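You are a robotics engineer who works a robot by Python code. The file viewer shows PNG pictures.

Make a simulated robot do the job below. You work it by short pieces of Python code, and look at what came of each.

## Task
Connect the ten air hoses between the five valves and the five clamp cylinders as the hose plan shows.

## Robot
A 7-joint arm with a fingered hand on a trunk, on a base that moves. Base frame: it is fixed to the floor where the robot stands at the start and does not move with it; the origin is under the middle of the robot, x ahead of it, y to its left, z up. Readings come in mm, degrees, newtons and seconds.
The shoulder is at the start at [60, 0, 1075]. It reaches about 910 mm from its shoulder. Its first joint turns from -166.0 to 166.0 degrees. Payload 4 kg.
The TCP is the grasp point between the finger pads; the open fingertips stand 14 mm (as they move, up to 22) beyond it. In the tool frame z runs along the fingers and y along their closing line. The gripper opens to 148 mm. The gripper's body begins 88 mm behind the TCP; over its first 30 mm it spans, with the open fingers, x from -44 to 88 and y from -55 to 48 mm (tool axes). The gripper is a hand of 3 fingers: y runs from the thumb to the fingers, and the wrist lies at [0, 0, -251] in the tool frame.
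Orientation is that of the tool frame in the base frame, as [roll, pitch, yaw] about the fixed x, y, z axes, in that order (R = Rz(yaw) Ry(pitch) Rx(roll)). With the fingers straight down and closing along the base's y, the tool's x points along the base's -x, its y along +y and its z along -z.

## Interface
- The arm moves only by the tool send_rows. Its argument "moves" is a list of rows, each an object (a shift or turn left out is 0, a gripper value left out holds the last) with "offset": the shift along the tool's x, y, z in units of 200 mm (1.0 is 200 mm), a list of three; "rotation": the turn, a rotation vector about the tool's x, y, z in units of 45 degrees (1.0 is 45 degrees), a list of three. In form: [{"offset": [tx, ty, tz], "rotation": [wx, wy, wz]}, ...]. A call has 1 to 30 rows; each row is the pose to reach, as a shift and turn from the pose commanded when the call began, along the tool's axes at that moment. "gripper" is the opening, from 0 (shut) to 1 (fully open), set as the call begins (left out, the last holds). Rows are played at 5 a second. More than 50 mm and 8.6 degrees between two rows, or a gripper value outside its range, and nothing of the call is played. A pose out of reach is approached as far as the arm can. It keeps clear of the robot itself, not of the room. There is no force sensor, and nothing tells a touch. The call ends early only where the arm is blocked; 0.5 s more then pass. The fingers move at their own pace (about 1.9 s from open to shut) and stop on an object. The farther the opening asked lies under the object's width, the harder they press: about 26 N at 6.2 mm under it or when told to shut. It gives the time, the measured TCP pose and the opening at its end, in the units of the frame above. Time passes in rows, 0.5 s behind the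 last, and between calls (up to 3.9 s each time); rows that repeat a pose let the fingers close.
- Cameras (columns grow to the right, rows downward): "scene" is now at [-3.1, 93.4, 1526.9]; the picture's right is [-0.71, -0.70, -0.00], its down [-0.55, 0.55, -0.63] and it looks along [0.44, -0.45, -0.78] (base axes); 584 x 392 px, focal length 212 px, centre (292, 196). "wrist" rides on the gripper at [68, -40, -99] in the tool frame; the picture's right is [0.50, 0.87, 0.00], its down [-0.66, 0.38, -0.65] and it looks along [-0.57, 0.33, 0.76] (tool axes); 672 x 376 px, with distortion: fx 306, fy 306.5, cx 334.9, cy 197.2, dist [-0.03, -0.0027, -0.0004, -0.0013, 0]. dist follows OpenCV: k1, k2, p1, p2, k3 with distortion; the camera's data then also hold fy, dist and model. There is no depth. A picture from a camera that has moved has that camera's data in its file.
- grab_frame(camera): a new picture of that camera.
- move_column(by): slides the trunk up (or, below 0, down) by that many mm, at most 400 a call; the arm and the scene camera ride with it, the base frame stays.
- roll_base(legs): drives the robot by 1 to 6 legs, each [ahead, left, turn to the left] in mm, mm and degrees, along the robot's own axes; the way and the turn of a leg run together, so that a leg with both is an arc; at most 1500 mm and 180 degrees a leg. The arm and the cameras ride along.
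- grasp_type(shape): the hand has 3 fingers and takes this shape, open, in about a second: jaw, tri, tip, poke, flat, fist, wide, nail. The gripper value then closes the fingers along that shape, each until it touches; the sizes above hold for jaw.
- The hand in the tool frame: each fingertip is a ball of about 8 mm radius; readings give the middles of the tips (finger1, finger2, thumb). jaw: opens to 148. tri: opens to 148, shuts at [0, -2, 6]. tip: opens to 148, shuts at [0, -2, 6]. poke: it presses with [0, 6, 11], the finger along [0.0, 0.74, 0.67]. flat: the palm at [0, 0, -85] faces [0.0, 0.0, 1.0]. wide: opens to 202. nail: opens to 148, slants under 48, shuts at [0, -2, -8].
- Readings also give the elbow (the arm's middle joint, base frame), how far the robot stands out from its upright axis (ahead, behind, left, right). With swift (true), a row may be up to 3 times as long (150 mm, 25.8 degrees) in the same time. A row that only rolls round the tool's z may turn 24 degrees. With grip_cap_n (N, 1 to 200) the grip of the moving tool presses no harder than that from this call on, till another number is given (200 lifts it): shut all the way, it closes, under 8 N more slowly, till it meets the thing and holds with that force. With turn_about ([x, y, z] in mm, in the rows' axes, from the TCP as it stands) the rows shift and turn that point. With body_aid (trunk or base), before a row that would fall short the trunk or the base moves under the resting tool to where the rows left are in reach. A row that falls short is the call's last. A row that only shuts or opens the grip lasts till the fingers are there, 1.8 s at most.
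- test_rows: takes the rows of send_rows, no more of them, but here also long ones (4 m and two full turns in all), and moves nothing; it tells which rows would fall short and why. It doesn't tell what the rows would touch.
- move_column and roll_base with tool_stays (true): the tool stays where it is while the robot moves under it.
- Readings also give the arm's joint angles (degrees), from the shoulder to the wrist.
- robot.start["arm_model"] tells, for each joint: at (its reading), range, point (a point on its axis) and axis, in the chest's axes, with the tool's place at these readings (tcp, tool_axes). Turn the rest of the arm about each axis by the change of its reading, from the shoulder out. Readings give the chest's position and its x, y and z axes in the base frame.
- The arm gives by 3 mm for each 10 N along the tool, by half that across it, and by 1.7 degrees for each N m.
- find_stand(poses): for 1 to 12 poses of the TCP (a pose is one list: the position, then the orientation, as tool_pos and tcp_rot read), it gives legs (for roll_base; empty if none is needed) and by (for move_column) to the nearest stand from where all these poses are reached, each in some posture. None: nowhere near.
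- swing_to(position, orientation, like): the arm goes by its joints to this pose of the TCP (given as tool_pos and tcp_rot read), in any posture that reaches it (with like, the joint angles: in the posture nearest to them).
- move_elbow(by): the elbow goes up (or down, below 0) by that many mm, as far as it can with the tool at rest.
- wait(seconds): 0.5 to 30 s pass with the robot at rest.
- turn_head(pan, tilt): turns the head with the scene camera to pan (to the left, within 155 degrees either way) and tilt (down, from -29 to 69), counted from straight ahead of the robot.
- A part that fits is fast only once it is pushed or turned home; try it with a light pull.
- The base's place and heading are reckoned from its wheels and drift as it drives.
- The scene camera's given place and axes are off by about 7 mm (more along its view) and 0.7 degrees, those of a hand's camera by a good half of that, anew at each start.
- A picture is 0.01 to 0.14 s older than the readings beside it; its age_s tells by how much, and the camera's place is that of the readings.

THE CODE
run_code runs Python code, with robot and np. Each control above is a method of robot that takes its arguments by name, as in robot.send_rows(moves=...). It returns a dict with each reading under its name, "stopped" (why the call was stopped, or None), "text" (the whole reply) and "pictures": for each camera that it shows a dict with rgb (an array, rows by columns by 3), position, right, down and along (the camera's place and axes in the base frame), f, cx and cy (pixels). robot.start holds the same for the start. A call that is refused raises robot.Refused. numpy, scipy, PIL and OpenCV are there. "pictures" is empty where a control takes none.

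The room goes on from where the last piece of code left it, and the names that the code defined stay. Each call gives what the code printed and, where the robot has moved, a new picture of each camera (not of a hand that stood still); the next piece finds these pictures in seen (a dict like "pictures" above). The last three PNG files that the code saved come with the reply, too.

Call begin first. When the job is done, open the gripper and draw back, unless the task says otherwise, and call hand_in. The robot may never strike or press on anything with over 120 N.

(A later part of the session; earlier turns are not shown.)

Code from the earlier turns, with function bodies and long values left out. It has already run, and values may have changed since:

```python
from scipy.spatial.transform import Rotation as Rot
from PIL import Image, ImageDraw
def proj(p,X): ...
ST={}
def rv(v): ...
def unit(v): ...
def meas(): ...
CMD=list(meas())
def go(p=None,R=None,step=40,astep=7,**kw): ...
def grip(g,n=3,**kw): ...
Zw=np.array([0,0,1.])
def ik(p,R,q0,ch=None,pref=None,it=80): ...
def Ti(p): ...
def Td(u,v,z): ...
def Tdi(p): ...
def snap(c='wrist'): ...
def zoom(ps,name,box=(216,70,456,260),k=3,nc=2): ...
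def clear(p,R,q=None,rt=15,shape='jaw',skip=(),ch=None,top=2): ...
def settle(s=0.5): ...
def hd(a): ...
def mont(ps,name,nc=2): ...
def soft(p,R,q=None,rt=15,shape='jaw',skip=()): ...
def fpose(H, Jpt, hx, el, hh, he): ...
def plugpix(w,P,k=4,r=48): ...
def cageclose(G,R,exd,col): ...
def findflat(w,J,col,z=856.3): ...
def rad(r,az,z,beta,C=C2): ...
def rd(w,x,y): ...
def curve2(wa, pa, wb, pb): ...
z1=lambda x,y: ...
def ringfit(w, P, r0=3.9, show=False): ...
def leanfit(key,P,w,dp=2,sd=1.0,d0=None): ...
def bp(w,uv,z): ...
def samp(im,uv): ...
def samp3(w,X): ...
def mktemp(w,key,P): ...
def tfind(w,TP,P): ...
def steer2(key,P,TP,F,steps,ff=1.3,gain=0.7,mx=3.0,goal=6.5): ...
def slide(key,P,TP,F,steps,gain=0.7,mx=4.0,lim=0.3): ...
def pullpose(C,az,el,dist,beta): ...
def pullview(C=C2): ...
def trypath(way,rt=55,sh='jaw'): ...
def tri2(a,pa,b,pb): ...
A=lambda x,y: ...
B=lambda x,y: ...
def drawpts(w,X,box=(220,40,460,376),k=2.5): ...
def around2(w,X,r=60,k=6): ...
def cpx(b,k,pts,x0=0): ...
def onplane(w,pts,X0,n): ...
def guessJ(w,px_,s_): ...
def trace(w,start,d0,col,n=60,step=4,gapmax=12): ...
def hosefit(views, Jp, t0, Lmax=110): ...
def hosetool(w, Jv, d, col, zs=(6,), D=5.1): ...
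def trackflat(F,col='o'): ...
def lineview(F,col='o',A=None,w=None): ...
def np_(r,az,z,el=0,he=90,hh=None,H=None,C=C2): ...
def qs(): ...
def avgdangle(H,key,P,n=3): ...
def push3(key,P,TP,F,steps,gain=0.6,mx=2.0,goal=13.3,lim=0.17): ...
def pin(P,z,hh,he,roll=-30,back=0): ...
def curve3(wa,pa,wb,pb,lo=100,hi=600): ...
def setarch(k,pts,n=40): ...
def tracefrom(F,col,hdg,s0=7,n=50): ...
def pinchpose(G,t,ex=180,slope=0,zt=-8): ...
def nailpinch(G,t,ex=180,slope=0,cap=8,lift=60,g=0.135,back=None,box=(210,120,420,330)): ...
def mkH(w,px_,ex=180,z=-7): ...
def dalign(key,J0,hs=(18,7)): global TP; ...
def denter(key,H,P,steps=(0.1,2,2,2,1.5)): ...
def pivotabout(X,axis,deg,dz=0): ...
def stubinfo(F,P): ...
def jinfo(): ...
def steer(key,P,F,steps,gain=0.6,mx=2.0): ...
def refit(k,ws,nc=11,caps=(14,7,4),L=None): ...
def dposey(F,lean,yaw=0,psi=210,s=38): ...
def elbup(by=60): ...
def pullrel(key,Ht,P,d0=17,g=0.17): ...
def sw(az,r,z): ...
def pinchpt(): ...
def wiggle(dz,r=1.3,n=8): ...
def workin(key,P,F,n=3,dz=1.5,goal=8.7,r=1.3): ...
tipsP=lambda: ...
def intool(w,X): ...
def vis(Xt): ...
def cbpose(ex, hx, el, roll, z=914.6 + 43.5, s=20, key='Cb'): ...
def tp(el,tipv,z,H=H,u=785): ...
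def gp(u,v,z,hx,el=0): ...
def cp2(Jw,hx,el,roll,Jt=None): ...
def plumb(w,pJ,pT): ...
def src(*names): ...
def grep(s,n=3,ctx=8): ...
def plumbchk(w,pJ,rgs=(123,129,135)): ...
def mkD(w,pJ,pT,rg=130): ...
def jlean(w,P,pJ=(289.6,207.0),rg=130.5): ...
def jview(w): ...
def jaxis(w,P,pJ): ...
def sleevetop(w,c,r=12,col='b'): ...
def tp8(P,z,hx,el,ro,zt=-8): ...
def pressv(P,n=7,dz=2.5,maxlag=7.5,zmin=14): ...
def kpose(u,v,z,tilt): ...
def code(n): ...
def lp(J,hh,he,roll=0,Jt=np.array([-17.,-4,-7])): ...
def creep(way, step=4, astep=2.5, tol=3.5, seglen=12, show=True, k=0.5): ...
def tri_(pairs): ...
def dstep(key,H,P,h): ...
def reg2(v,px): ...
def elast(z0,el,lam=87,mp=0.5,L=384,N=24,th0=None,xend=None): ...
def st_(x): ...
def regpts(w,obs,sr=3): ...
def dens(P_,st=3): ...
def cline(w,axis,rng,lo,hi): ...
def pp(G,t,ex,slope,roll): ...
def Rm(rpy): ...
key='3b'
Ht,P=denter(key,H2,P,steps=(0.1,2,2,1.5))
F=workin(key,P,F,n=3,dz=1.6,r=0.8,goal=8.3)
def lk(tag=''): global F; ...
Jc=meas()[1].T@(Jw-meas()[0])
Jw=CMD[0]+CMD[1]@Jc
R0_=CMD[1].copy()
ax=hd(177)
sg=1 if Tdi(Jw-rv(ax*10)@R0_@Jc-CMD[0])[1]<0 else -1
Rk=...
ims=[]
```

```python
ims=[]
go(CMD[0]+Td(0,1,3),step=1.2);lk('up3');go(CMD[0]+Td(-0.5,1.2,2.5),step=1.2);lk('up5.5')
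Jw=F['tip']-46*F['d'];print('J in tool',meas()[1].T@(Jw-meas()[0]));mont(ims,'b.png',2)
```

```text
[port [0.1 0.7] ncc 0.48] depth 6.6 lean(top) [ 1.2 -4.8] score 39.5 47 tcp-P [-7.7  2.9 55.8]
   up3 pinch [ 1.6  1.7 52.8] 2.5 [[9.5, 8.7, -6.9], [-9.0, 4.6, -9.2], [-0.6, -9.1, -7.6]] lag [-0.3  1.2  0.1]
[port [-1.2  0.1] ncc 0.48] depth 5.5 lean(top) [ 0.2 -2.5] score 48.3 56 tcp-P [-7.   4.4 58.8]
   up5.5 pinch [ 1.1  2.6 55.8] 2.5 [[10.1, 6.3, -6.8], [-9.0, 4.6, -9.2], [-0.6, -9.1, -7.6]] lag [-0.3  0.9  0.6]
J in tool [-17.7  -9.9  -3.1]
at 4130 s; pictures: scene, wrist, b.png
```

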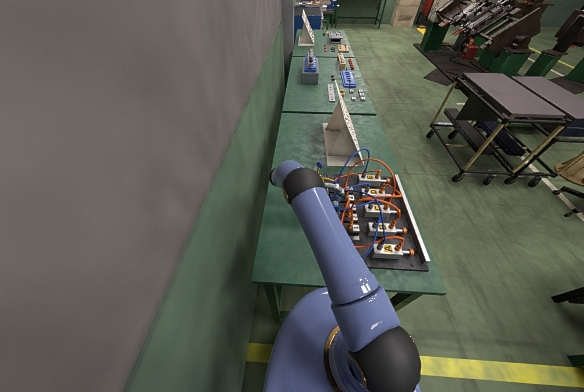

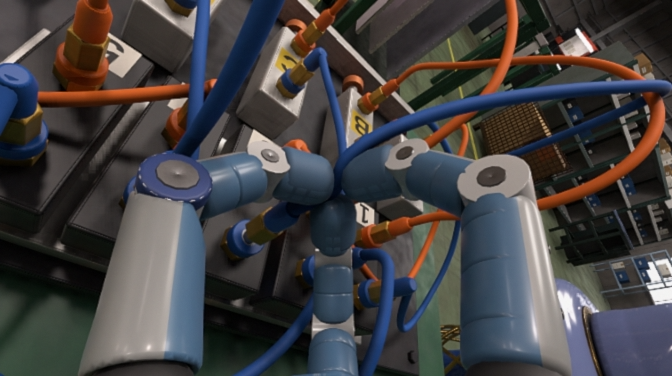

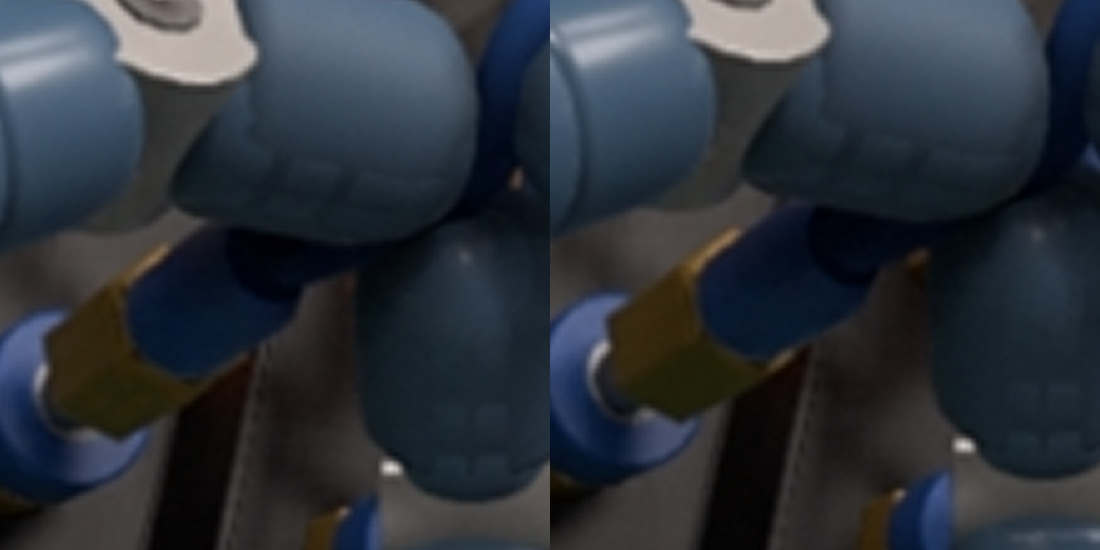

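```python
Jc=np.array([-18.2,-9.7,-2.6]);q0=np.array(ST['joint angles'],float)
print('vertical in tool now',CMD[1].T@-Zw/abs((CMD[1].T@-Zw)[0]),'stub',(Jc-np.array([-2.5,-0.8,-7.]))/15.7)
for dy in (-0.3,-0.42,-0.55):
    for hh in (-3,4,10):
        Hn=dict(J=Jc,d=unit(np.array([-1,dy,0.28])));Hn['tip']=Jc+46*Hn['d'];p_,R_=fpose(Hn,(622,245,944.5),0,90,hh,0);q,e,a=ik(p_,R_,q0,None,it=60)
        print(dy,hh,q.round().astype(int).tolist(),round(e),clear(p_,R_,q,12,'nail',top=3),soft(p_,R_,q,12,'nail'))
```

```text
vertical in tool now [-1.  -0.3  0.3] stub [-1.  -0.6  0.3]
-0.3 -3 [-28, 67, -5, 70, -55, 94, -145] 0 [(7.0, '4b', 29), (7.6, '2b', 15), (27.9, '3b', 15)] [(-3, 'Db2b', 21), (2, 'Cb5b', 18), (10, 'Eb4b', 29)]
-0.3 4 [-30, 64, -5, 79, -60, 88, -143] 0 [(4.6, '2b', 15), (9.8, '4b', 27), (27.9, '3b', 15)] [(-7, 'Db2b', 22), (0, 'Cb5b', 18), (14, 'Eb4b', 27)]
-0.3 10 [-32, 61, -6, 86, -64, 83, -140] 0 [(1.8, '2b', 17), (11.9, '4b', 27), (27.9, '3b', 15)] [(-9, 'Db2b', 22), (0, 'Cb5b', 18), (16, 'Eb4b', 27)]
-0.42 -3 [-28, 68, -4, 69, -56, 95, -152] 0 [(5.1, '4b', 29), (7.1, '2b', 15), (30.1, '3b', 15)] [(-4, 'Db2b', 21), (5, 'Cb5b', 18), (10, 'Eb4b', 29)]
-0.42 4 [-30, 64, -5, 78, -60, 89, -149] 0 [(4.3, '2b', 15), (8.0, '4b', 27), (30.1, '3b', 15)] [(-6, 'Db2b', 21), (4, 'Cb5b', 18), (13, 'Eb4b', 27)]
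-0.42 10 [-31, 61, -5, 85, -64, 84, -146] 0 [(0.9, '2b', 17), (10.4, '4b', 27), (30.1, '3b', 15)] [(-8, 'Db2b', 22), (4, 'Cb5b', 18), (16, 'Eb4b', 27)]
-0.55 -3 [-28, 68, -4, 68, -57, 96, -158] 0 [(4.1, '4b', 27), (7.3, '2b', 15), (32.2, '3b', 15)] [(-5, 'Db2b', 21), (8, 'Cb5b', 18), (11, 'Eb4b', 27)]
-0.55 4 [-29, 65, -4, 77, -61, 90, -155] 0 [(4.4, '2b', 17), (6.8, '4b', 27), (32.1, '3o', 12)] [(-8, 'Db2b', 21), (7, 'Cb5b', 18), (14, 'Eb4b', 27)]
-0.55 10 [-31, 62, -5, 84, -65, 85, -152] 0 [(0.5, '2b', 17), (9.6, '4b', 27), (31.1, '3o', 12)] [(-9, 'Db2b', 21), (6, 'Cb5b', 18), (16, 'Eb4b', 27)]
at 4130 s; pictures: none, as the robot has not moved
```

```python
go(CMD[0]+Td(0,1.2,0),step=1)
Jw=CMD[0]+CMD[1]@Jc;Hn=dict(J=Jc,d=unit(np.array([-1,-0.52,0.29])));Hn['tip']=Jc+46*Hn['d'];p_,R_=fpose(Hn,Ti(Jw),0,90,0,0)
R0_=CMD[1].copy();rr=Rot.from_matrix(R0_.T@R_).as_rotvec();print(np.degrees(rr));ims=[]
for f_ in (0.5,1.0):
    Rk=R0_@Rot.from_rotvec(rr*f_).as_matrix();go(Jw-Rk@Jc,Rk,step=1,astep=1.2);settle(0.4);lk(f_);print('J in tool',meas()[1].T@(F['tip']-46*F['d']-meas()[0]))
    if np.linalg.norm(F['d'][:2])>0.14: break
mont(ims,'b.png',2)
```

```text
[  5.2   1.3 -13.4]
Traceback (most recent call last):
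  File "code739", line 5, in <module>
    Rk=R0_@Rot.from_rotvec(rr*f_).as_matrix();go(Jw-Rk@Jc,Rk,step=1,astep=1.2);settle(0.4);lk(f_);print('J in tool',meas()[1].T@(F['tip']-46*F['d']-meas()[0]))
                                                                               ~~~~~~^^^^^
  File "code41", line 9, in settle
    def settle(s=0.5): upd(robot.wait(seconds=s))
                           ~~~~~~~~~~^^^^^^^^^^^
Refused: 0.4 is not a number from 0.5 to 30
at 4132 s; pictures: scene, wrist
```

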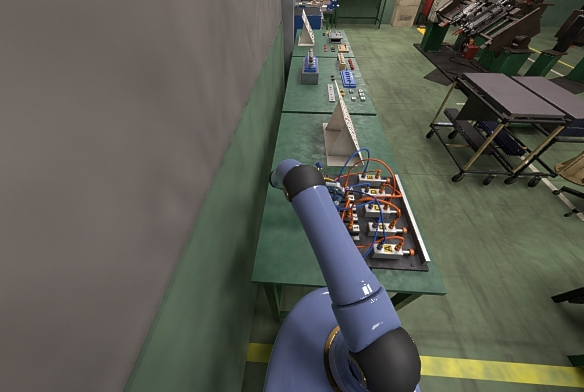

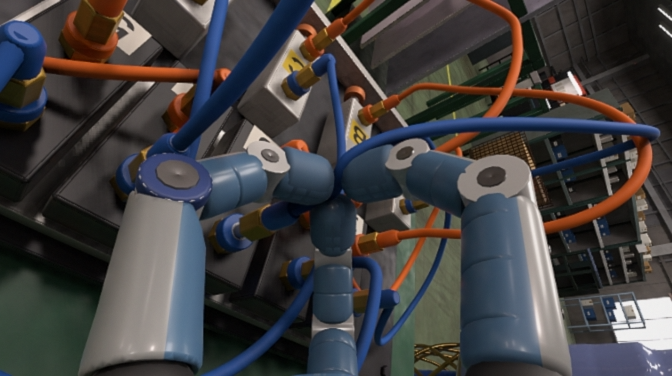

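```python
lk(0.5);print('J in tool',meas()[1].T@(F['tip']-46*F['d']-meas()[0]))
if np.linalg.norm(F['d'][:2])<0.12:
    Rk=R0_@Rot.from_rotvec(rr).as_matrix();go(Jw-Rk@Jc,Rk,step=1,astep=1.2);settle(0.5);w=lk(1);print('J in tool',meas()[1].T@(F['tip']-46*F['d']-meas()[0]))
mont(ims,'b.png',2);Image.fromarray(F['img']).save('c.png')
```

```text
[port [-0.3 -0.4] ncc 0.49] depth 4.1 lean(top) [-0.   1.2] score 35.9 42 tcp-P [-8.3  5.2 58.1]
   0.5 pinch [ 0.8  4.  55.1] 2.5 [[10.5, 8.1, -7.3], [-9.0, 4.6, -9.2], [-0.6, -9.1, -7.6]] lag [-0.3  2.5 -0.4]
J in tool [-15.4  -9.9  -4.5]
[port [-2.1 -3.5] ncc 0.55] depth 2.4 lean(top) [1.9 2.8] score 34.1 49 tcp-P [-8.4  2.8 59.2]
   1 pinch [ 0.   1.1 56.2] 2.5 [[10.5, 8.1, -7.3], [-9.0, 4.6, -9.2], [-0.6, -9.1, -7.6]] lag [-0.8  1.1  0.6]
J in tool [-16.1  -7.9  -6.2]
at 4134 s; pictures: scene, wrist, b.png, c.png
```

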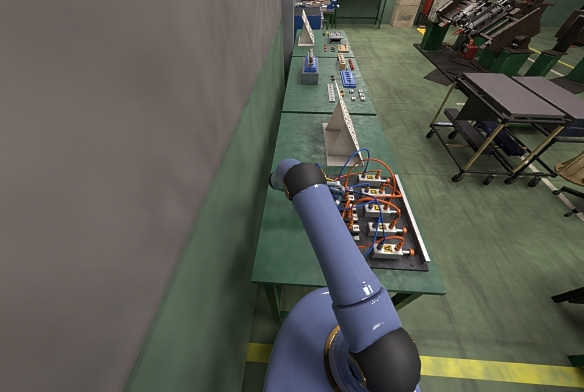

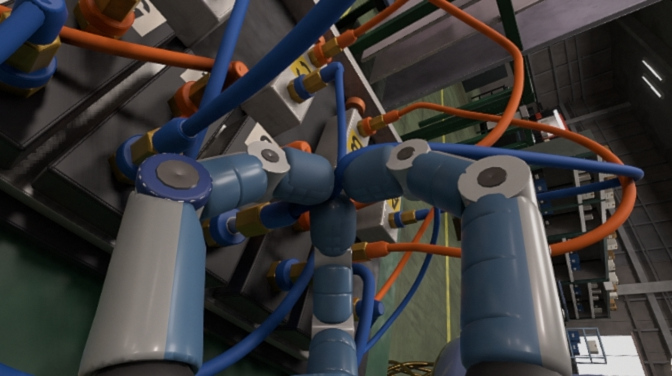

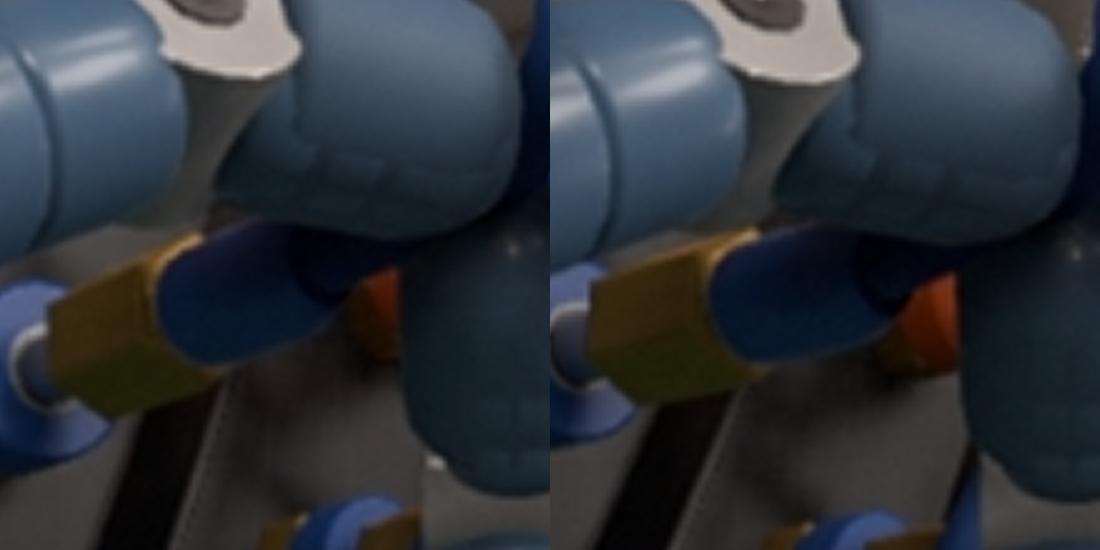

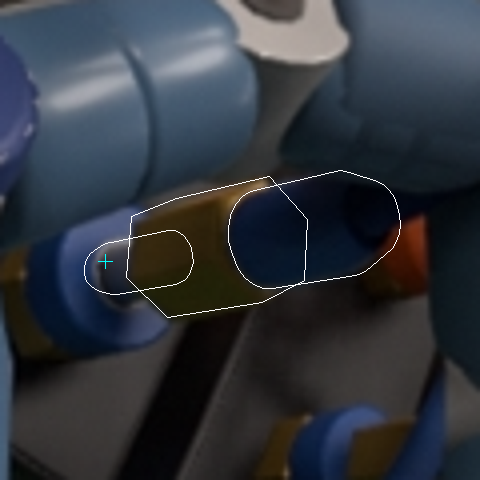

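```python
w=snap();im=np.clip(w['rgb'][185:265,195:315].astype(float)*1.6,0,255).astype(np.uint8);im=Image.fromarray(im).resize((1200,800),Image.BICUBIC);dr=ImageDraw.Draw(im)
x,y=(proj(w,P)[0]+.5-[195,185])*10;dr.line([(x-10,y),(x+10,y)],fill='cyan');dr.line([(x,y-10),(x,y+10)],fill='cyan')
for r_ in (3.6,9.0):
    pts=(proj(w,np.array([P+r_*hd(a) for a in range(0,361,15)]))+.5-[195,185])*10;dr.line([tuple(p_) for p_ in pts],fill='yellow')
im.save('a.png');print(proj(w,P))
```

```text
[[230.7 225.6]]
at 4134 s; pictures: a.png
```

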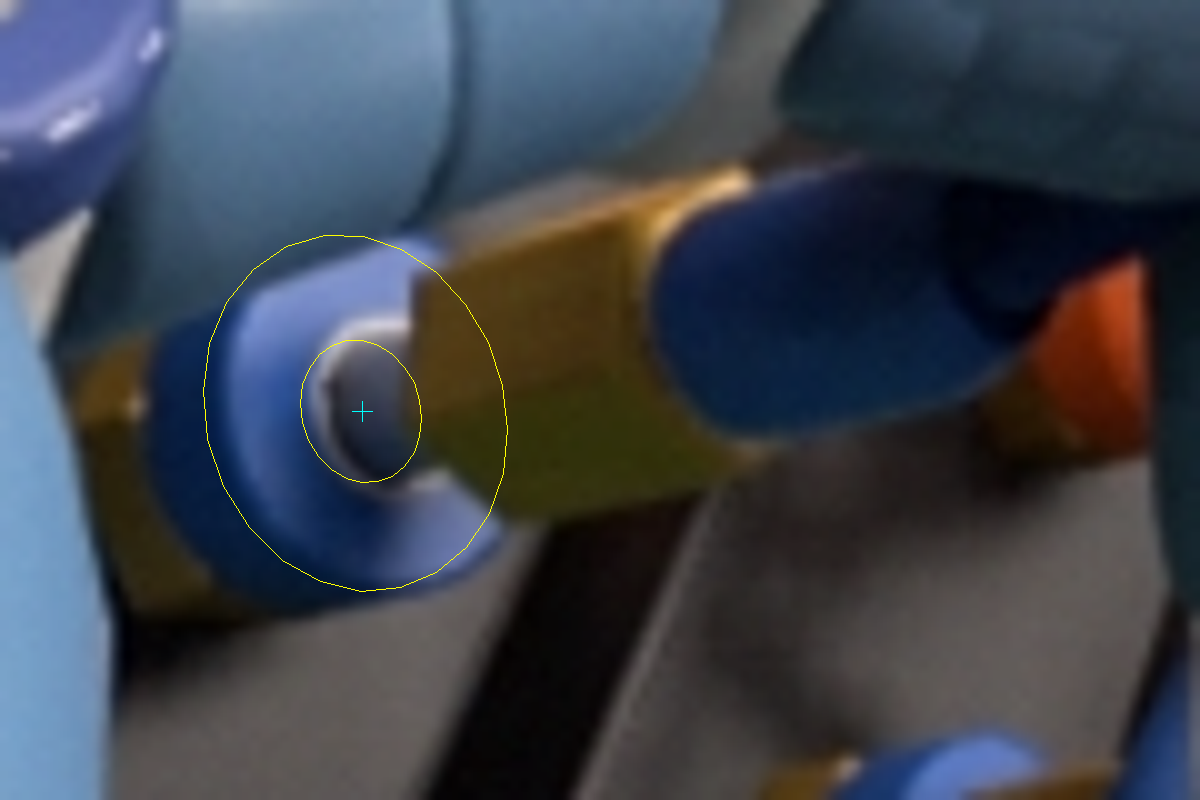

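```python
P=bp(w,np.array([233.3,224.8]),P[2]);v_=unit((P-np.array(w['position']))*[1,1,0]);s_=np.cross(Zw,v_)
G_=np.array([a*v_+b*s_ for a in np.arange(-12,-0.9,0.4) for b in np.arange(-12,12.1,0.4) if 4.2<np.hypot(a,b)<12.5]);uv=proj(w,P+G_);G_=G_[uv[:,1]>222.5];TP=(G_,samp3(w,P+G_))
ims=[]
def lk(tag=''):
    global F
    w=snap();Pq=tfind(w,TP,P);Pq=P+np.clip(Pq-P,-2.5,2.5);F=leanfit(key,Pq,w,F['depth'],4,F['d']);Jt=meas()[1].T@(F['tip']-46*F['d']-meas()[0])
    print('  ',tag,'pinch',pinchpt(),ST['finger_gap'],'J',Jt,'lag',Tdi(meas()[0]-CMD[0]));ims.append(np.clip(plugpix(w,P+[0,0,5],5,55)*1.5,0,255).astype(np.uint8));return w
F['depth']=5;lk()
for i in range(3):
    e=F['d']*[1,1,0]*40*0.5;e=e*min(1,1.0/max(np.linalg.norm(e),1e-6));go(CMD[0]+e,step=1);wiggle(1.6,0.7);lk(i)
    if ST['finger_gap']<1.5 or F['depth']>8.5: break
mont(ims,'b.png',2)
```

```text
[port [-0. -0.] ncc 1.00] depth 5.4 lean(top) [-1.8  1.2] score 41.0 52 tcp-P [-8.2 -0.1 59.2]
    pinch [ 1.3  0.1 56.2] 2.5 J [-18.6  -7.6  -2.6] lag [-0.8  1.1  0.6]
[port [ 2.3 -2.7] ncc 0.99] depth 6.2 lean(top) [-0.9  0.2] score 37.8 48 tcp-P [-9.8  2.1 57.7]
   0 pinch [ 1.7  0.7 55.3] 2.5 J [-17.  -10.4  -4.7] lag [-0.9  1.8  0.7]
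[port [ 0.2 -0.1] ncc 0.99] depth 5.0 lean(top) [3.2 2. ] score 40.0 51 tcp-P [-7.9 -0.3 55.7]
   1 pinch [ 1.3  0.3 53.1] 2.6 J [-15.9  -6.1  -6. ] lag [-1.2  1.3  0.3]
[port [ 1.7 -0.8] ncc 0.96] depth 8.8 lean(top) [-0.1  0.3] score 43.0 56 tcp-P [-9.7  1.1 53.4]
   2 pinch [ 1.5  1.8 51.1] 2.5 J [-16.2  -8.4  -5.7] lag [-0.6  2.5 -0.4]
at 4141 s; pictures: scene, wrist, b.png
```

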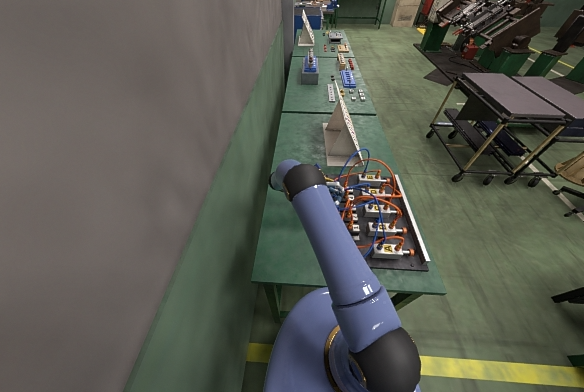

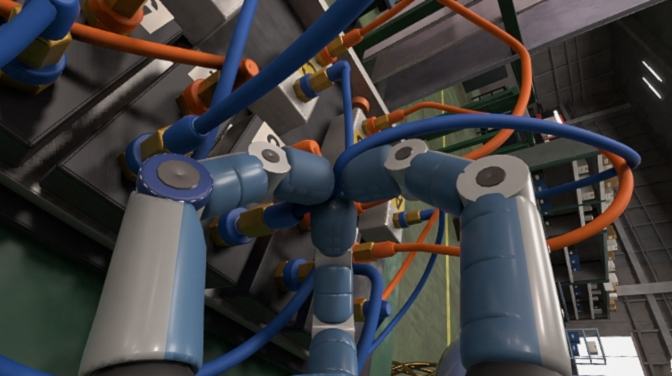

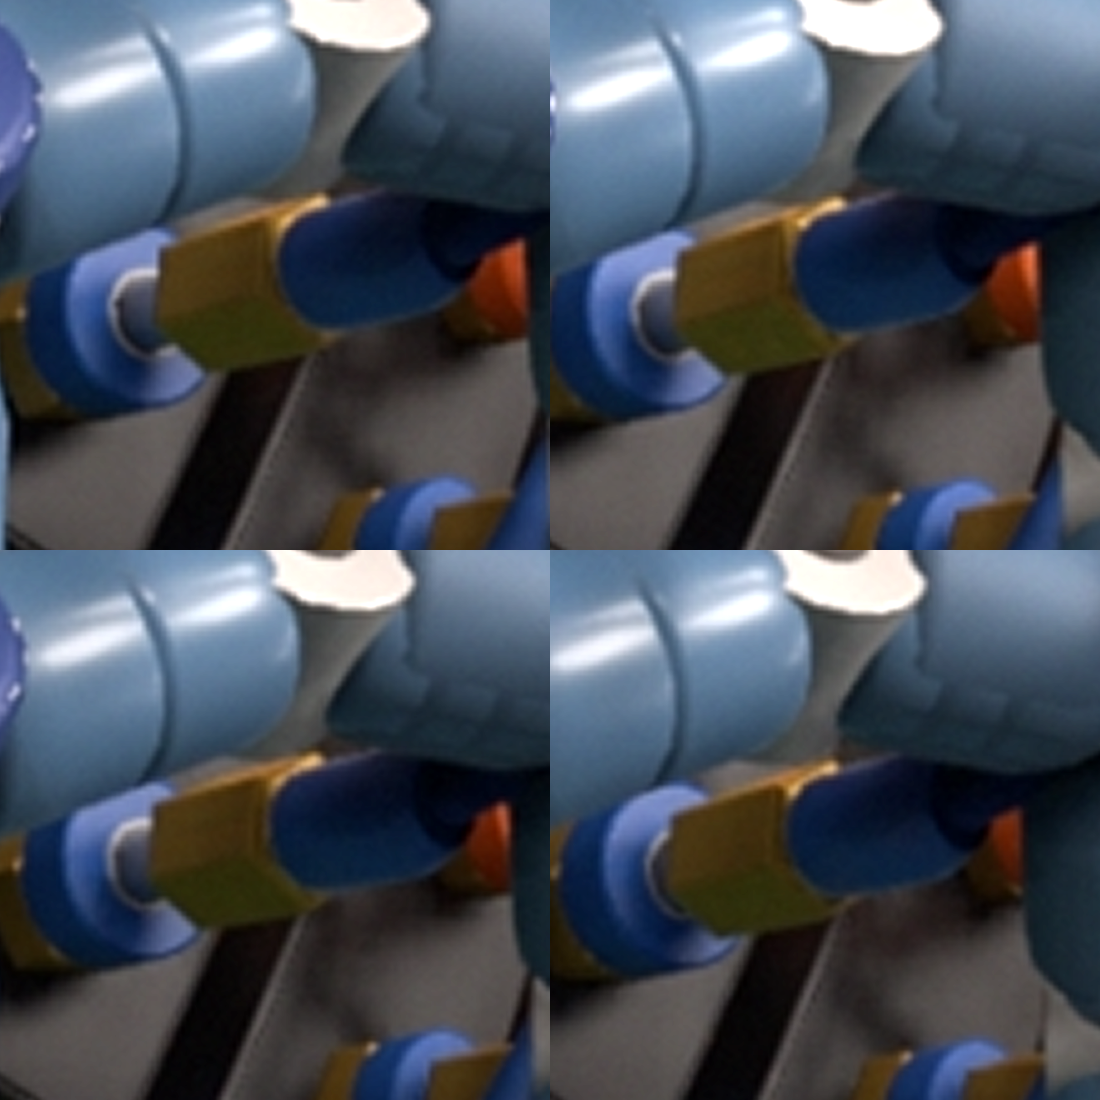

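```python
ims=[]
for i in range(4):
    e=F['d']*[1,1,0]*44*0.3;e=e*min(1,0.7/max(np.linalg.norm(e),1e-6));go(CMD[0]+e-[0,0,1.8],step=1.2);lk(i)
    if ST['finger_gap']<1.5 or F['depth']>13.3 or np.linalg.norm(F['d'][:2])>0.11: break
mont(ims,'b.png',2);print(clear(*meas(),None,12,'nail',top=3))
```

```text
[port [ 1.2 -2.2] ncc 0.95] depth 8.3 lean(top) [ 0.6 -0.7] score 39.0 48 tcp-P [-9.4  1.1 52.4]
   0 pinch [ 1.1 -0.5 49.9] 2.5 J [-14.6  -8.5  -6.2] lag [-0.9  1.3  0.4]
[port [ 1.1 -1.5] ncc 0.93] depth 8.3 lean(top) [2.7 0.6] score 35.7 45 tcp-P [-8.8  0.2 51.2]
   1 pinch [ 1.6 -0.7 48.7] 2.5 J [-14.2  -7.   -6.8] lag [-0.3  0.9  1. ]
[port [ 1.6 -1.2] ncc 0.92] depth 8.9 lean(top) [ 1.1 -1. ] score 30.3 44 tcp-P [-11.    0.3  50.4]
   2 pinch [-0.1 -0.4 47.9] 2.0 J [-14.3  -7.4  -8.7] lag [-1.3  1.4  2. ]
[port [ 1.3 -0.1] ncc 0.86] depth 8.9 lean(top) [ 1.8 -1.2] score 37.1 52 tcp-P [-9.7 -1.  50. ]
   3 pinch [ 0.9 -0.6 47.5] 2.3 J [-14.2  -6.2  -8. ] lag [-0.1  0.9  3.4]
[(4.0, '4b', 29), (4.9, '2b', 17), (29.7, '3o', 12)]
at 4143 s; pictures: scene, wrist, b.png
```

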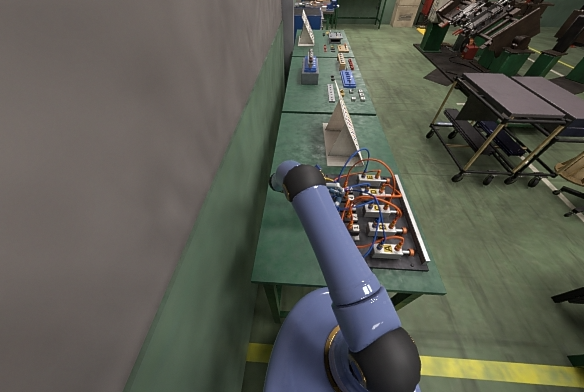

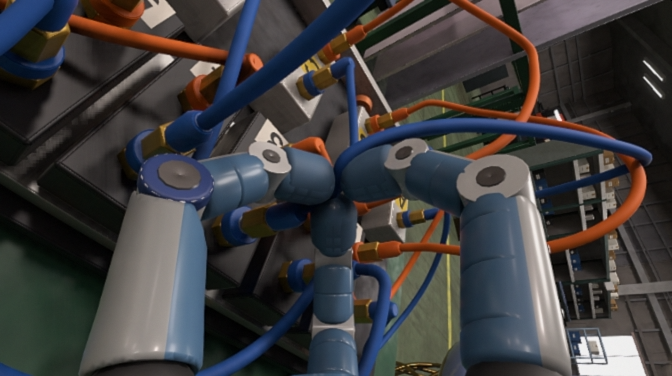

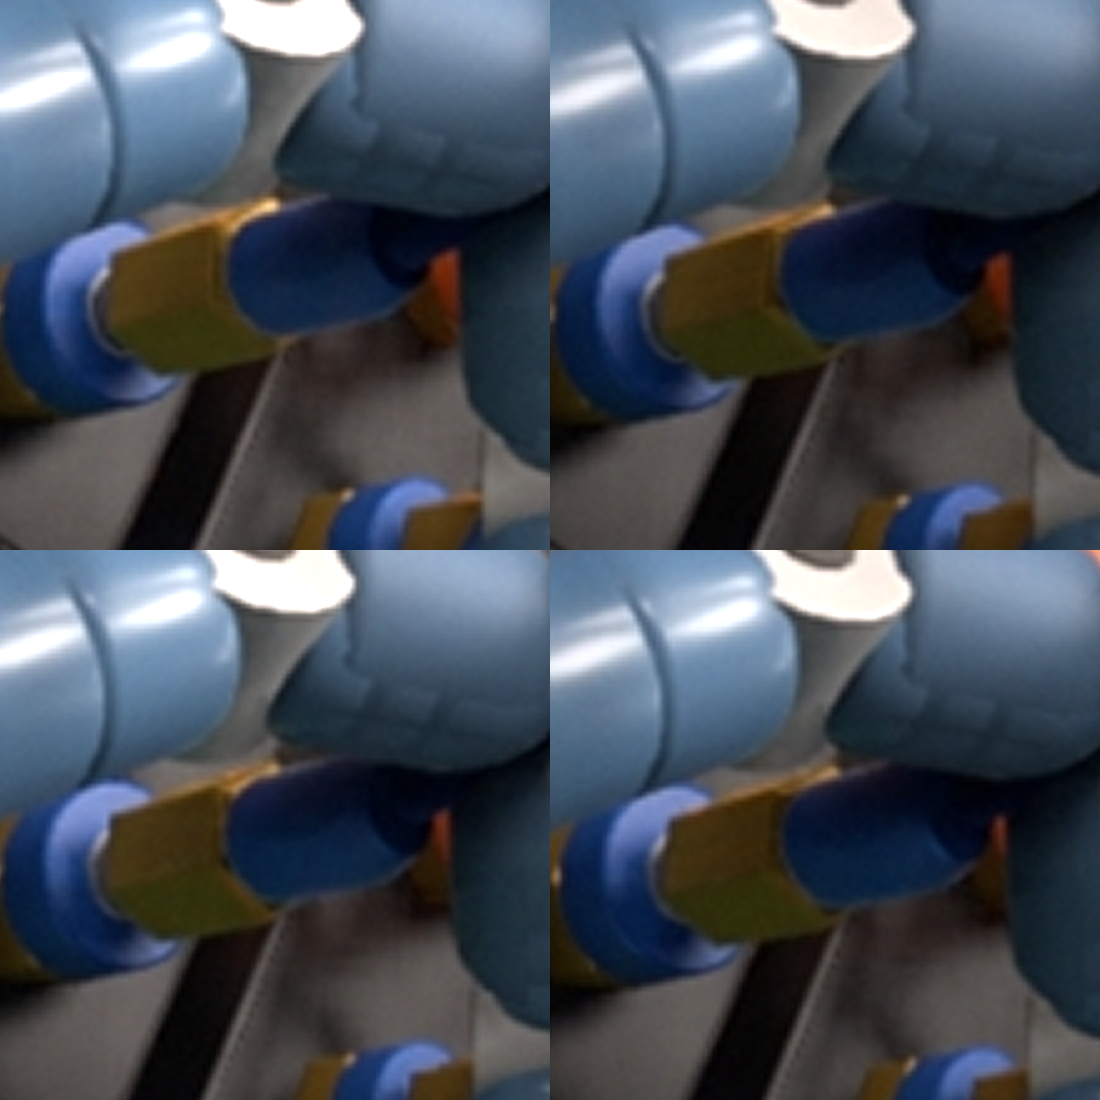

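```python
ims=[]
for i in range(4):
    e=F['d']*[1,1,0]*44*0.3;e=e*min(1,0.6/max(np.linalg.norm(e),1e-6));go(CMD[0]+e-[0,0,1.5],step=1.2);lk(i)
    if ST['finger_gap']<1.2 or F['depth']>12.8 or np.linalg.norm(F['d'][:2])>0.11 or (meas()[0]-CMD[0])[2]>6: break
mont(ims,'b.png',2);print(clear(*meas(),None,12,'nail',top=3))
```

```text
[port [ 1.2 -1.7] ncc 0.79] depth 8.3 lean(top) [ 5.7 -1.9] score 37.7 46 tcp-P [-10.8   1.5  46. ]
   0 pinch [-0.4  0.2 43.5] 1.5 J [ -9.6  -7.8 -12.3] lag [-0.9  1.5  0.9]
[port [ 2.  -2.6] ncc 0.78] depth 8.6 lean(top) [ 6.3 -2.2] score 37.2 45 tcp-P [-12.5   2.8  46.8]
   1 pinch [-1.3  1.2 44.3] 1.5 J [-10.3 -10.  -13.9] lag [-1.3  2.3  3.2]
[(1.9, '2b', 17), (2.7, '4b', 29), (26.4, '3o', 24)]
at 4145 s; pictures: scene, wrist, b.png
```

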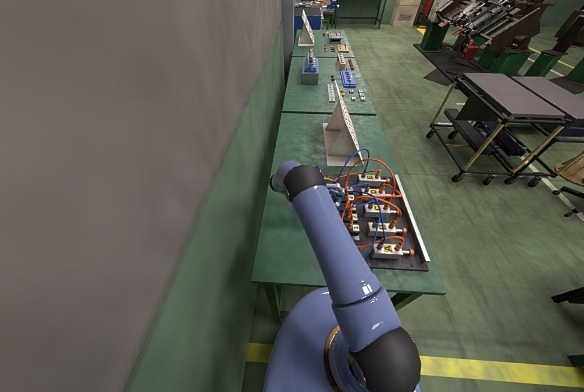

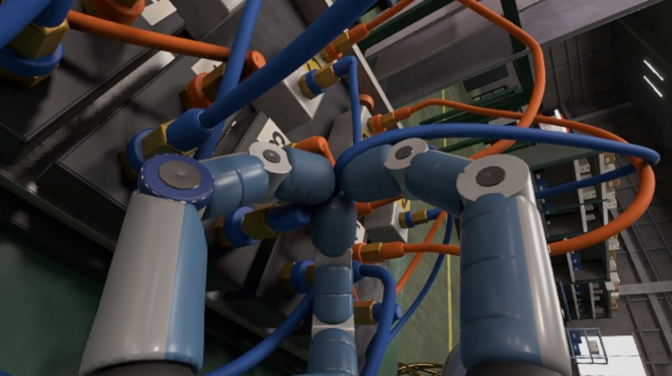

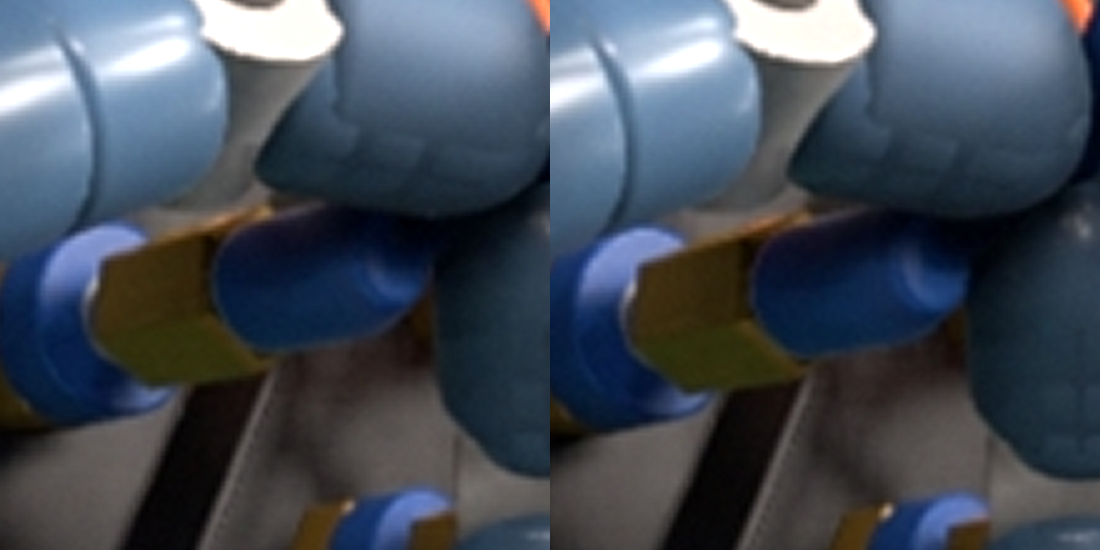

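```python
ims=[]
go(CMD[0]+Td(-1.8,0.6,2.0),step=1);lk('a');
e=F['d']*[1,1,0]*38*0.8;e=e*min(1,2.2/max(np.linalg.norm(e),1e-6));go(CMD[0]+e,step=1);w=lk('b');print(ST['fingertips'],clear(*meas(),None,12,'nail',top=3))
mont(ims,'b.png',2);Image.fromarray(F['img']).save('c.png')
```

```text
[port [ 1.  -1.6] ncc 0.73] depth 9.2 lean(top) [ 3.9 -1.1] score 32.3 44 tcp-P [-12.9   2.4  47.4]
   a pinch [-2.6  1.4 44.9] 1.5 J [-11.8  -8.9 -12.8] lag [-0.8  1.8  1.8]
[port [ 1.7 -0.6] ncc 0.67] depth 10.0 lean(top) [ 0.7 -0.1] score 28.6 36 tcp-P [-14.9   1.   47.1]
   b pinch [-3.9  0.9 44.6] 1.5 J [-13.   -7.2 -12.6] lag [-0.   0.8  1.5]
[[9.4, 6.7, -6.4], [-8.8, 4.0, -10.0], [-0.3, -7.5, -6.7]] [(0.3, '2b', 17), (1.1, '4b', 29), (24.2, '3o', 24)]
at 4146 s; pictures: scene, wrist, b.png, c.png
```

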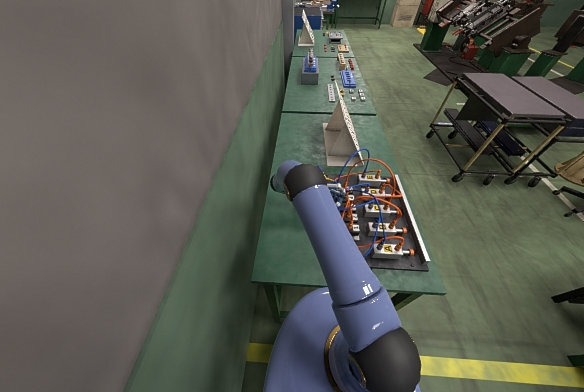

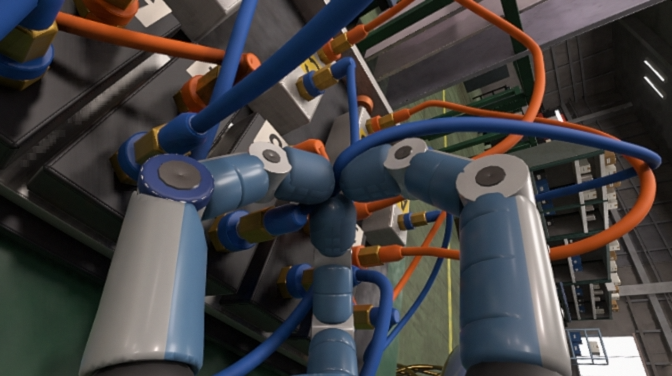

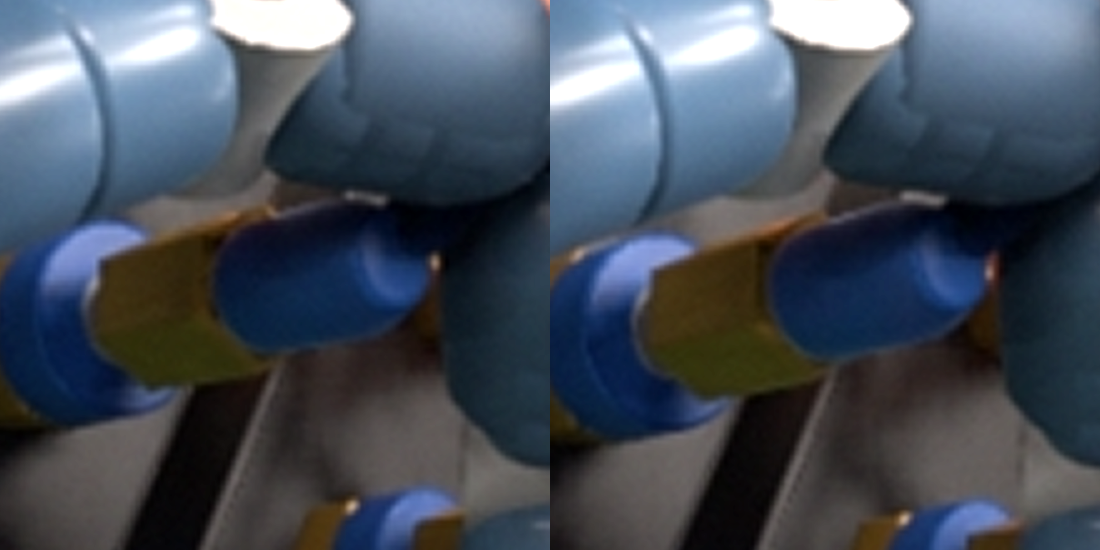

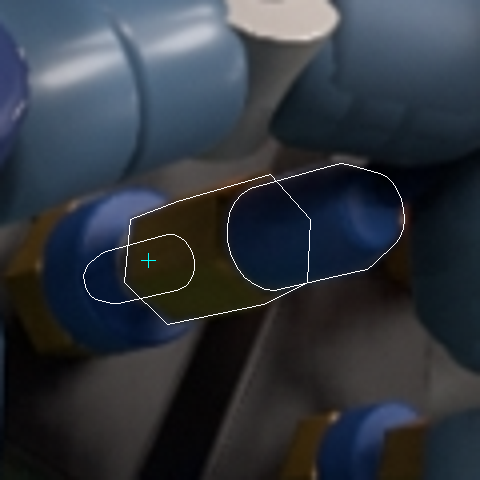

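```python
ims=[]
for i in range(4):
    e=F['d']*[1,1,0]*44*0.5;e=e*min(1,0.9/max(np.linalg.norm(e),1e-6));go(CMD[0]+e+Td(-0.3,0,-1.5),step=1.2);lk(i);print(clear(*meas(),None,12,'nail',top=2))
    if ST['finger_gap']<0.9 or F['depth']>12.8 or np.linalg.norm(F['d'][:2])>0.11 or (meas()[0]-CMD[0])[2]>5.5: break
mont(ims,'b.png',2)
```

```text
[port [ 1.1 -1.1] ncc 0.66] depth 10.6 lean(top) [ 0.6 -0. ] score 32.5 40 tcp-P [-14.4   1.5  45. ]
   0 pinch [-4.   0.8 42.5] 1.5 J [-11.3  -6.8 -12.3] lag [0.4 0.7 0.9]
[(0.3, '2b', 17), (0.5, '4b', 29)]
[port [ 1.7 -2. ] ncc 0.67] depth 8.9 lean(top) [1.6 0.3] score 37.8 46 tcp-P [-15.4   2.3  43. ]
   1 pinch [-3.9  1.4 40.5] 1.5 J [ -8.1  -6.1 -14.5] lag [0.6 0.7 0.4]
[(0.1, '2b', 17), (0.4, '4b', 29)]
[port [ 2.6 -3.1] ncc 0.64] depth 10.0 lean(top) [-0.7  0.7] score 34.9 43 tcp-P [-16.6   3.3  42.9]
   2 pinch [-4.6  2.4 40.4] 1.5 J [ -8.6  -7.2 -14.1] lag [0.8 1.8 1.8]
[(-1.2, '2b', 17), (0.9, '4b', 29)]
[port [ 0.1 -0.3] ncc 0.67] depth 9.0 lean(top) [ 1.5 -0.9] score 41.4 54 tcp-P [-14.4   0.6  41.1]
   3 pinch [-4.5  1.4 38.6] 1.6 J [ -6.8  -4.5 -14.5] lag [1.  1.1 1.5]
[(-0.3, '2b', 17), (0.1, '4b', 29)]
at 4149 s; pictures: scene, wrist, b.png
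```

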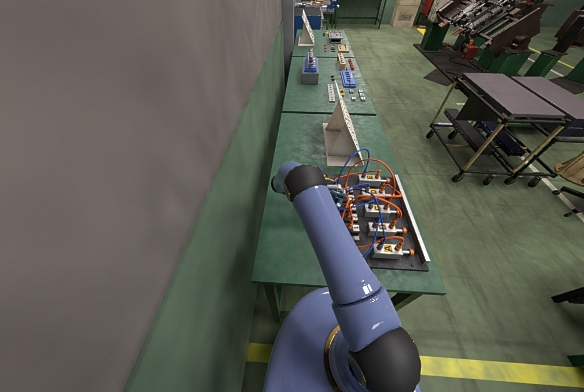

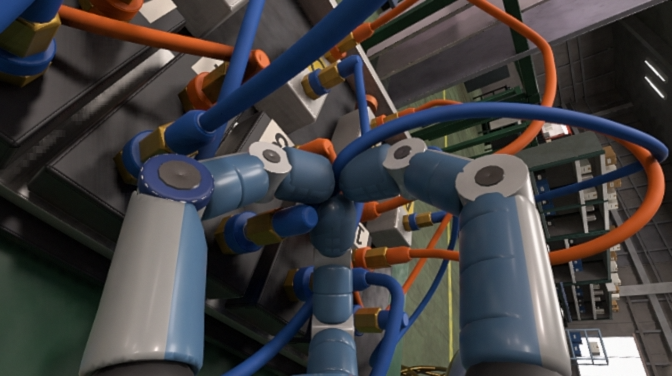

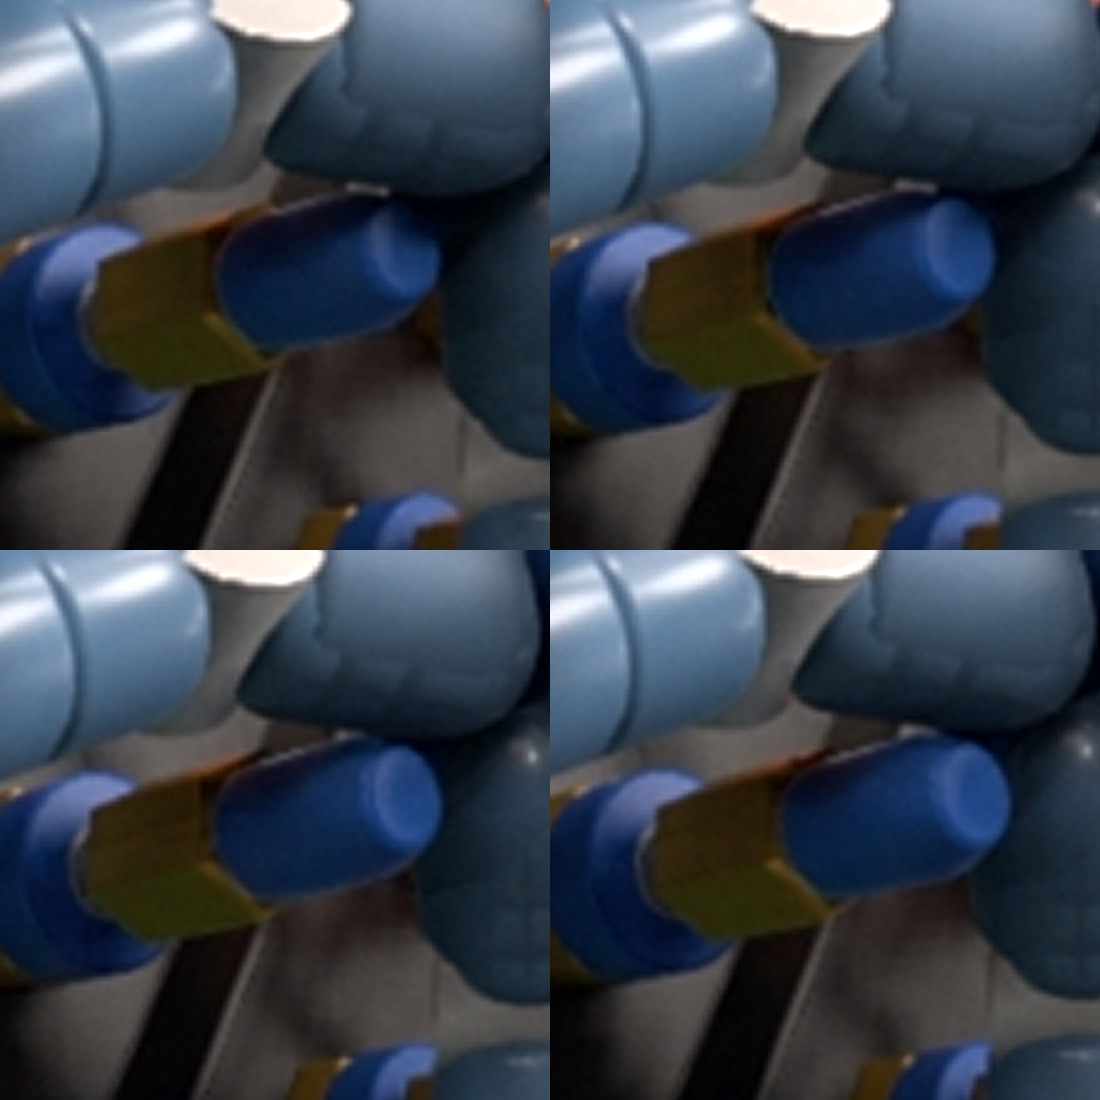

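```python
ims=[];go(CMD[0]+Td(0.3,0,3),step=1);lk('up3');print(grip(0.085,n=4));w=lk('open');wa=w
if np.linalg.norm(F['d'][:2])<0.15:
    go(CMD[0]+Td(0.5,0,5),step=1.5);w=lk('up8')
mont([wa,w],'a.png',2);mont(ims,'b.png',3);print(ST['fingertips'])
```

```text
[port [ 0.3 -0.7] ncc 0.66] depth 9.7 lean(top) [ 0.7 -0.5] score 35.3 48 tcp-P [-15.2  -0.1  41.8]
   up3 pinch [-5.1  0.2 39.3] 1.6 J [ -8.6  -4.1 -14.4] lag [ 0.1 -0.1 -0.8]
(13.7, [[12.7, 7.2, -8.3], [-12.7, 6.5, -7.4], [-0.1, -14.2, -8.1]])
[port [-0.2 -1. ] ncc 0.63] depth 8.6 lean(top) [-0.1 -1.5] score 42.6 55 tcp-P [-15.2  -0.1  42.2]
   open pinch [-6.  -1.7 37. ] 13.7 J [ -7.4  -4.5 -13.8] lag [-0.5 -0.4 -0.4]
[port [ 1.1 -1.3] ncc 0.64] depth 7.2 lean(top) [-1.2 -1.4] score 44.3 55 tcp-P [-16.4   2.2  47.3]
   up8 pinch [-5.8  1.2 42.3] 12.8 J [ -9.9  -7.7 -13.3] lag [-0.8  1.6 -0.3]
[[12.3, 6.3, -8.2], [-13.2, 8.2, -7.7], [-0.1, -14.2, -8.1]]
at 4153 s; pictures: scene, wrist, a.png, b.png
```

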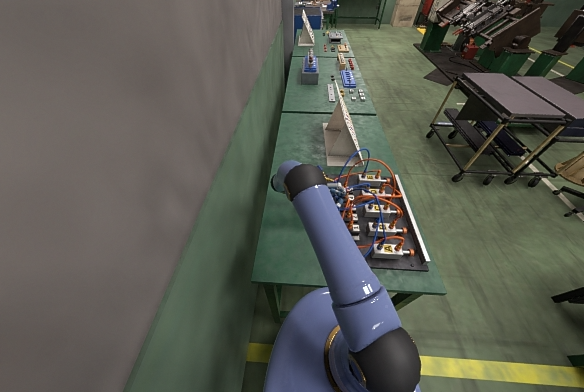

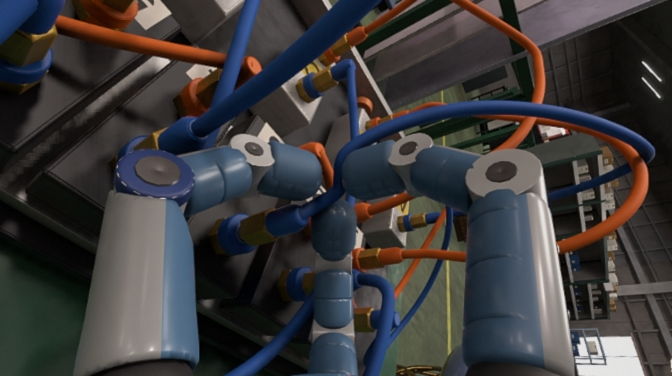

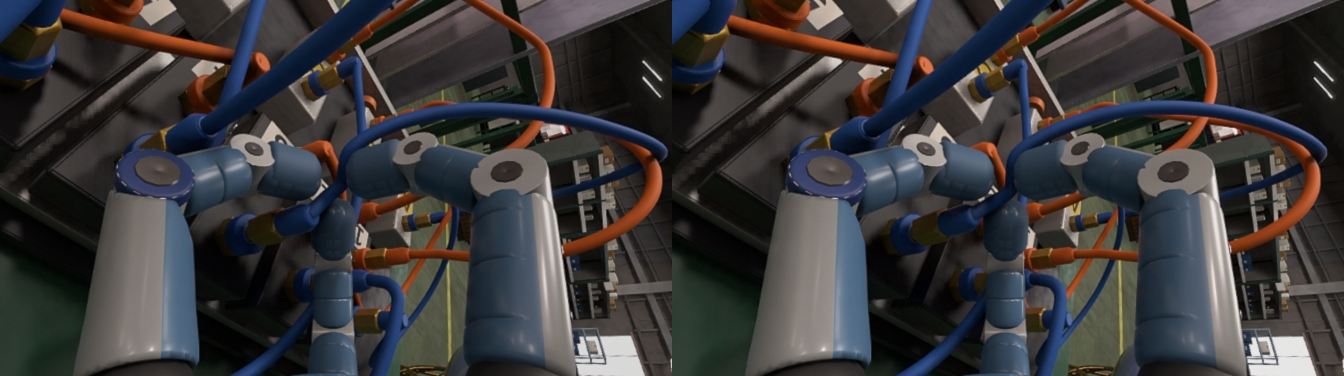

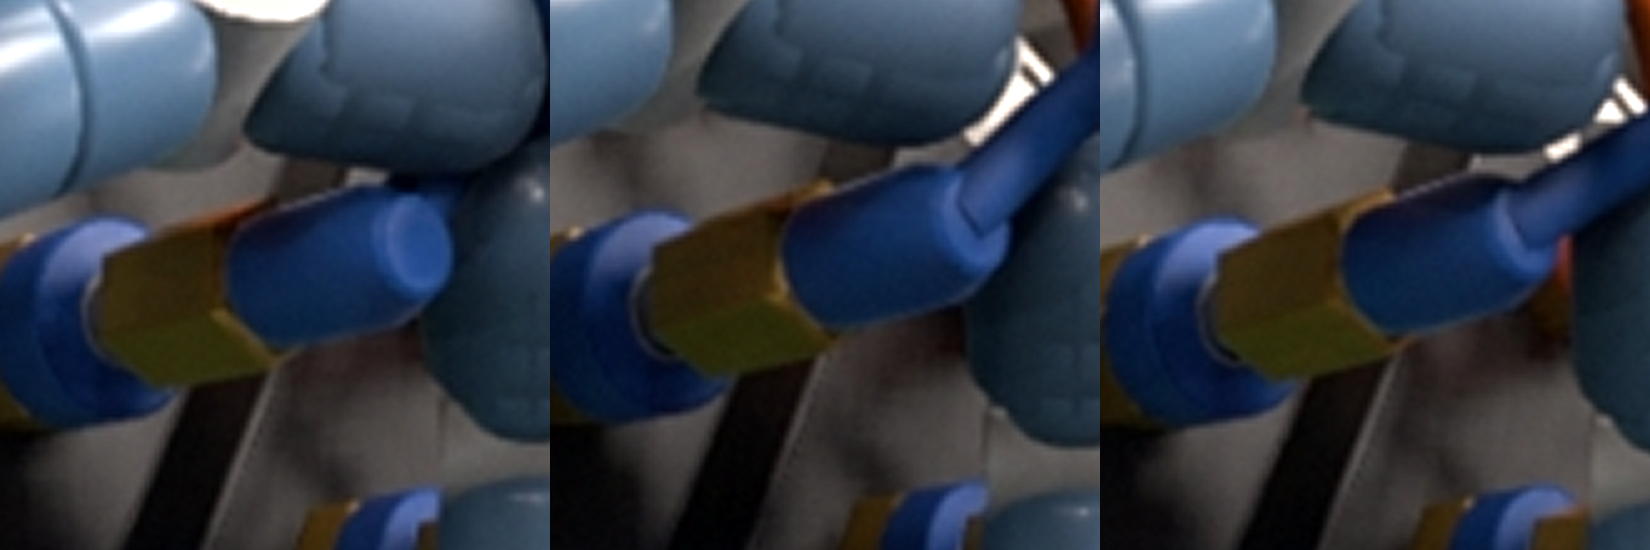

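```python
ims=[];F['depth']=8.5
go(CMD[0]+Td(3,-0.8,2.0),step=1);wa=lk('a');go(CMD[0]+Td(3,0,0),step=1);w=lk('b');print(ST['fingertips'])
zoom([wa,w],'a.png',(200,110,420,290),4,2)
```

```text
[port [ 0.1 -1.2] ncc 0.73] depth 9.2 lean(top) [-1.2 -1.1] score 32.7 42 tcp-P [-11.2   0.7  51.1]
   a pinch [-1.6 -0.6 46.3] 12.9 J [-14.3  -8.5  -6.8] lag [0.2 1.  1.5]
[port [ 0.2 -1.6] ncc 0.83] depth 8.5 lean(top) [-1.5 -2. ] score 30.2 37 tcp-P [-10.3   1.5  49.8]
   b pinch [-0.6 -0.2 45. ] 12.8 J [-11.7  -8.7  -6.4] lag [-1.7  1.4  0.2]
[[13.2, 8.7, -8.5], [-12.4, 7.6, -8.1], [-0.1, -14.2, -8.1]]
at 4155 s; pictures: scene, wrist, a.png
```

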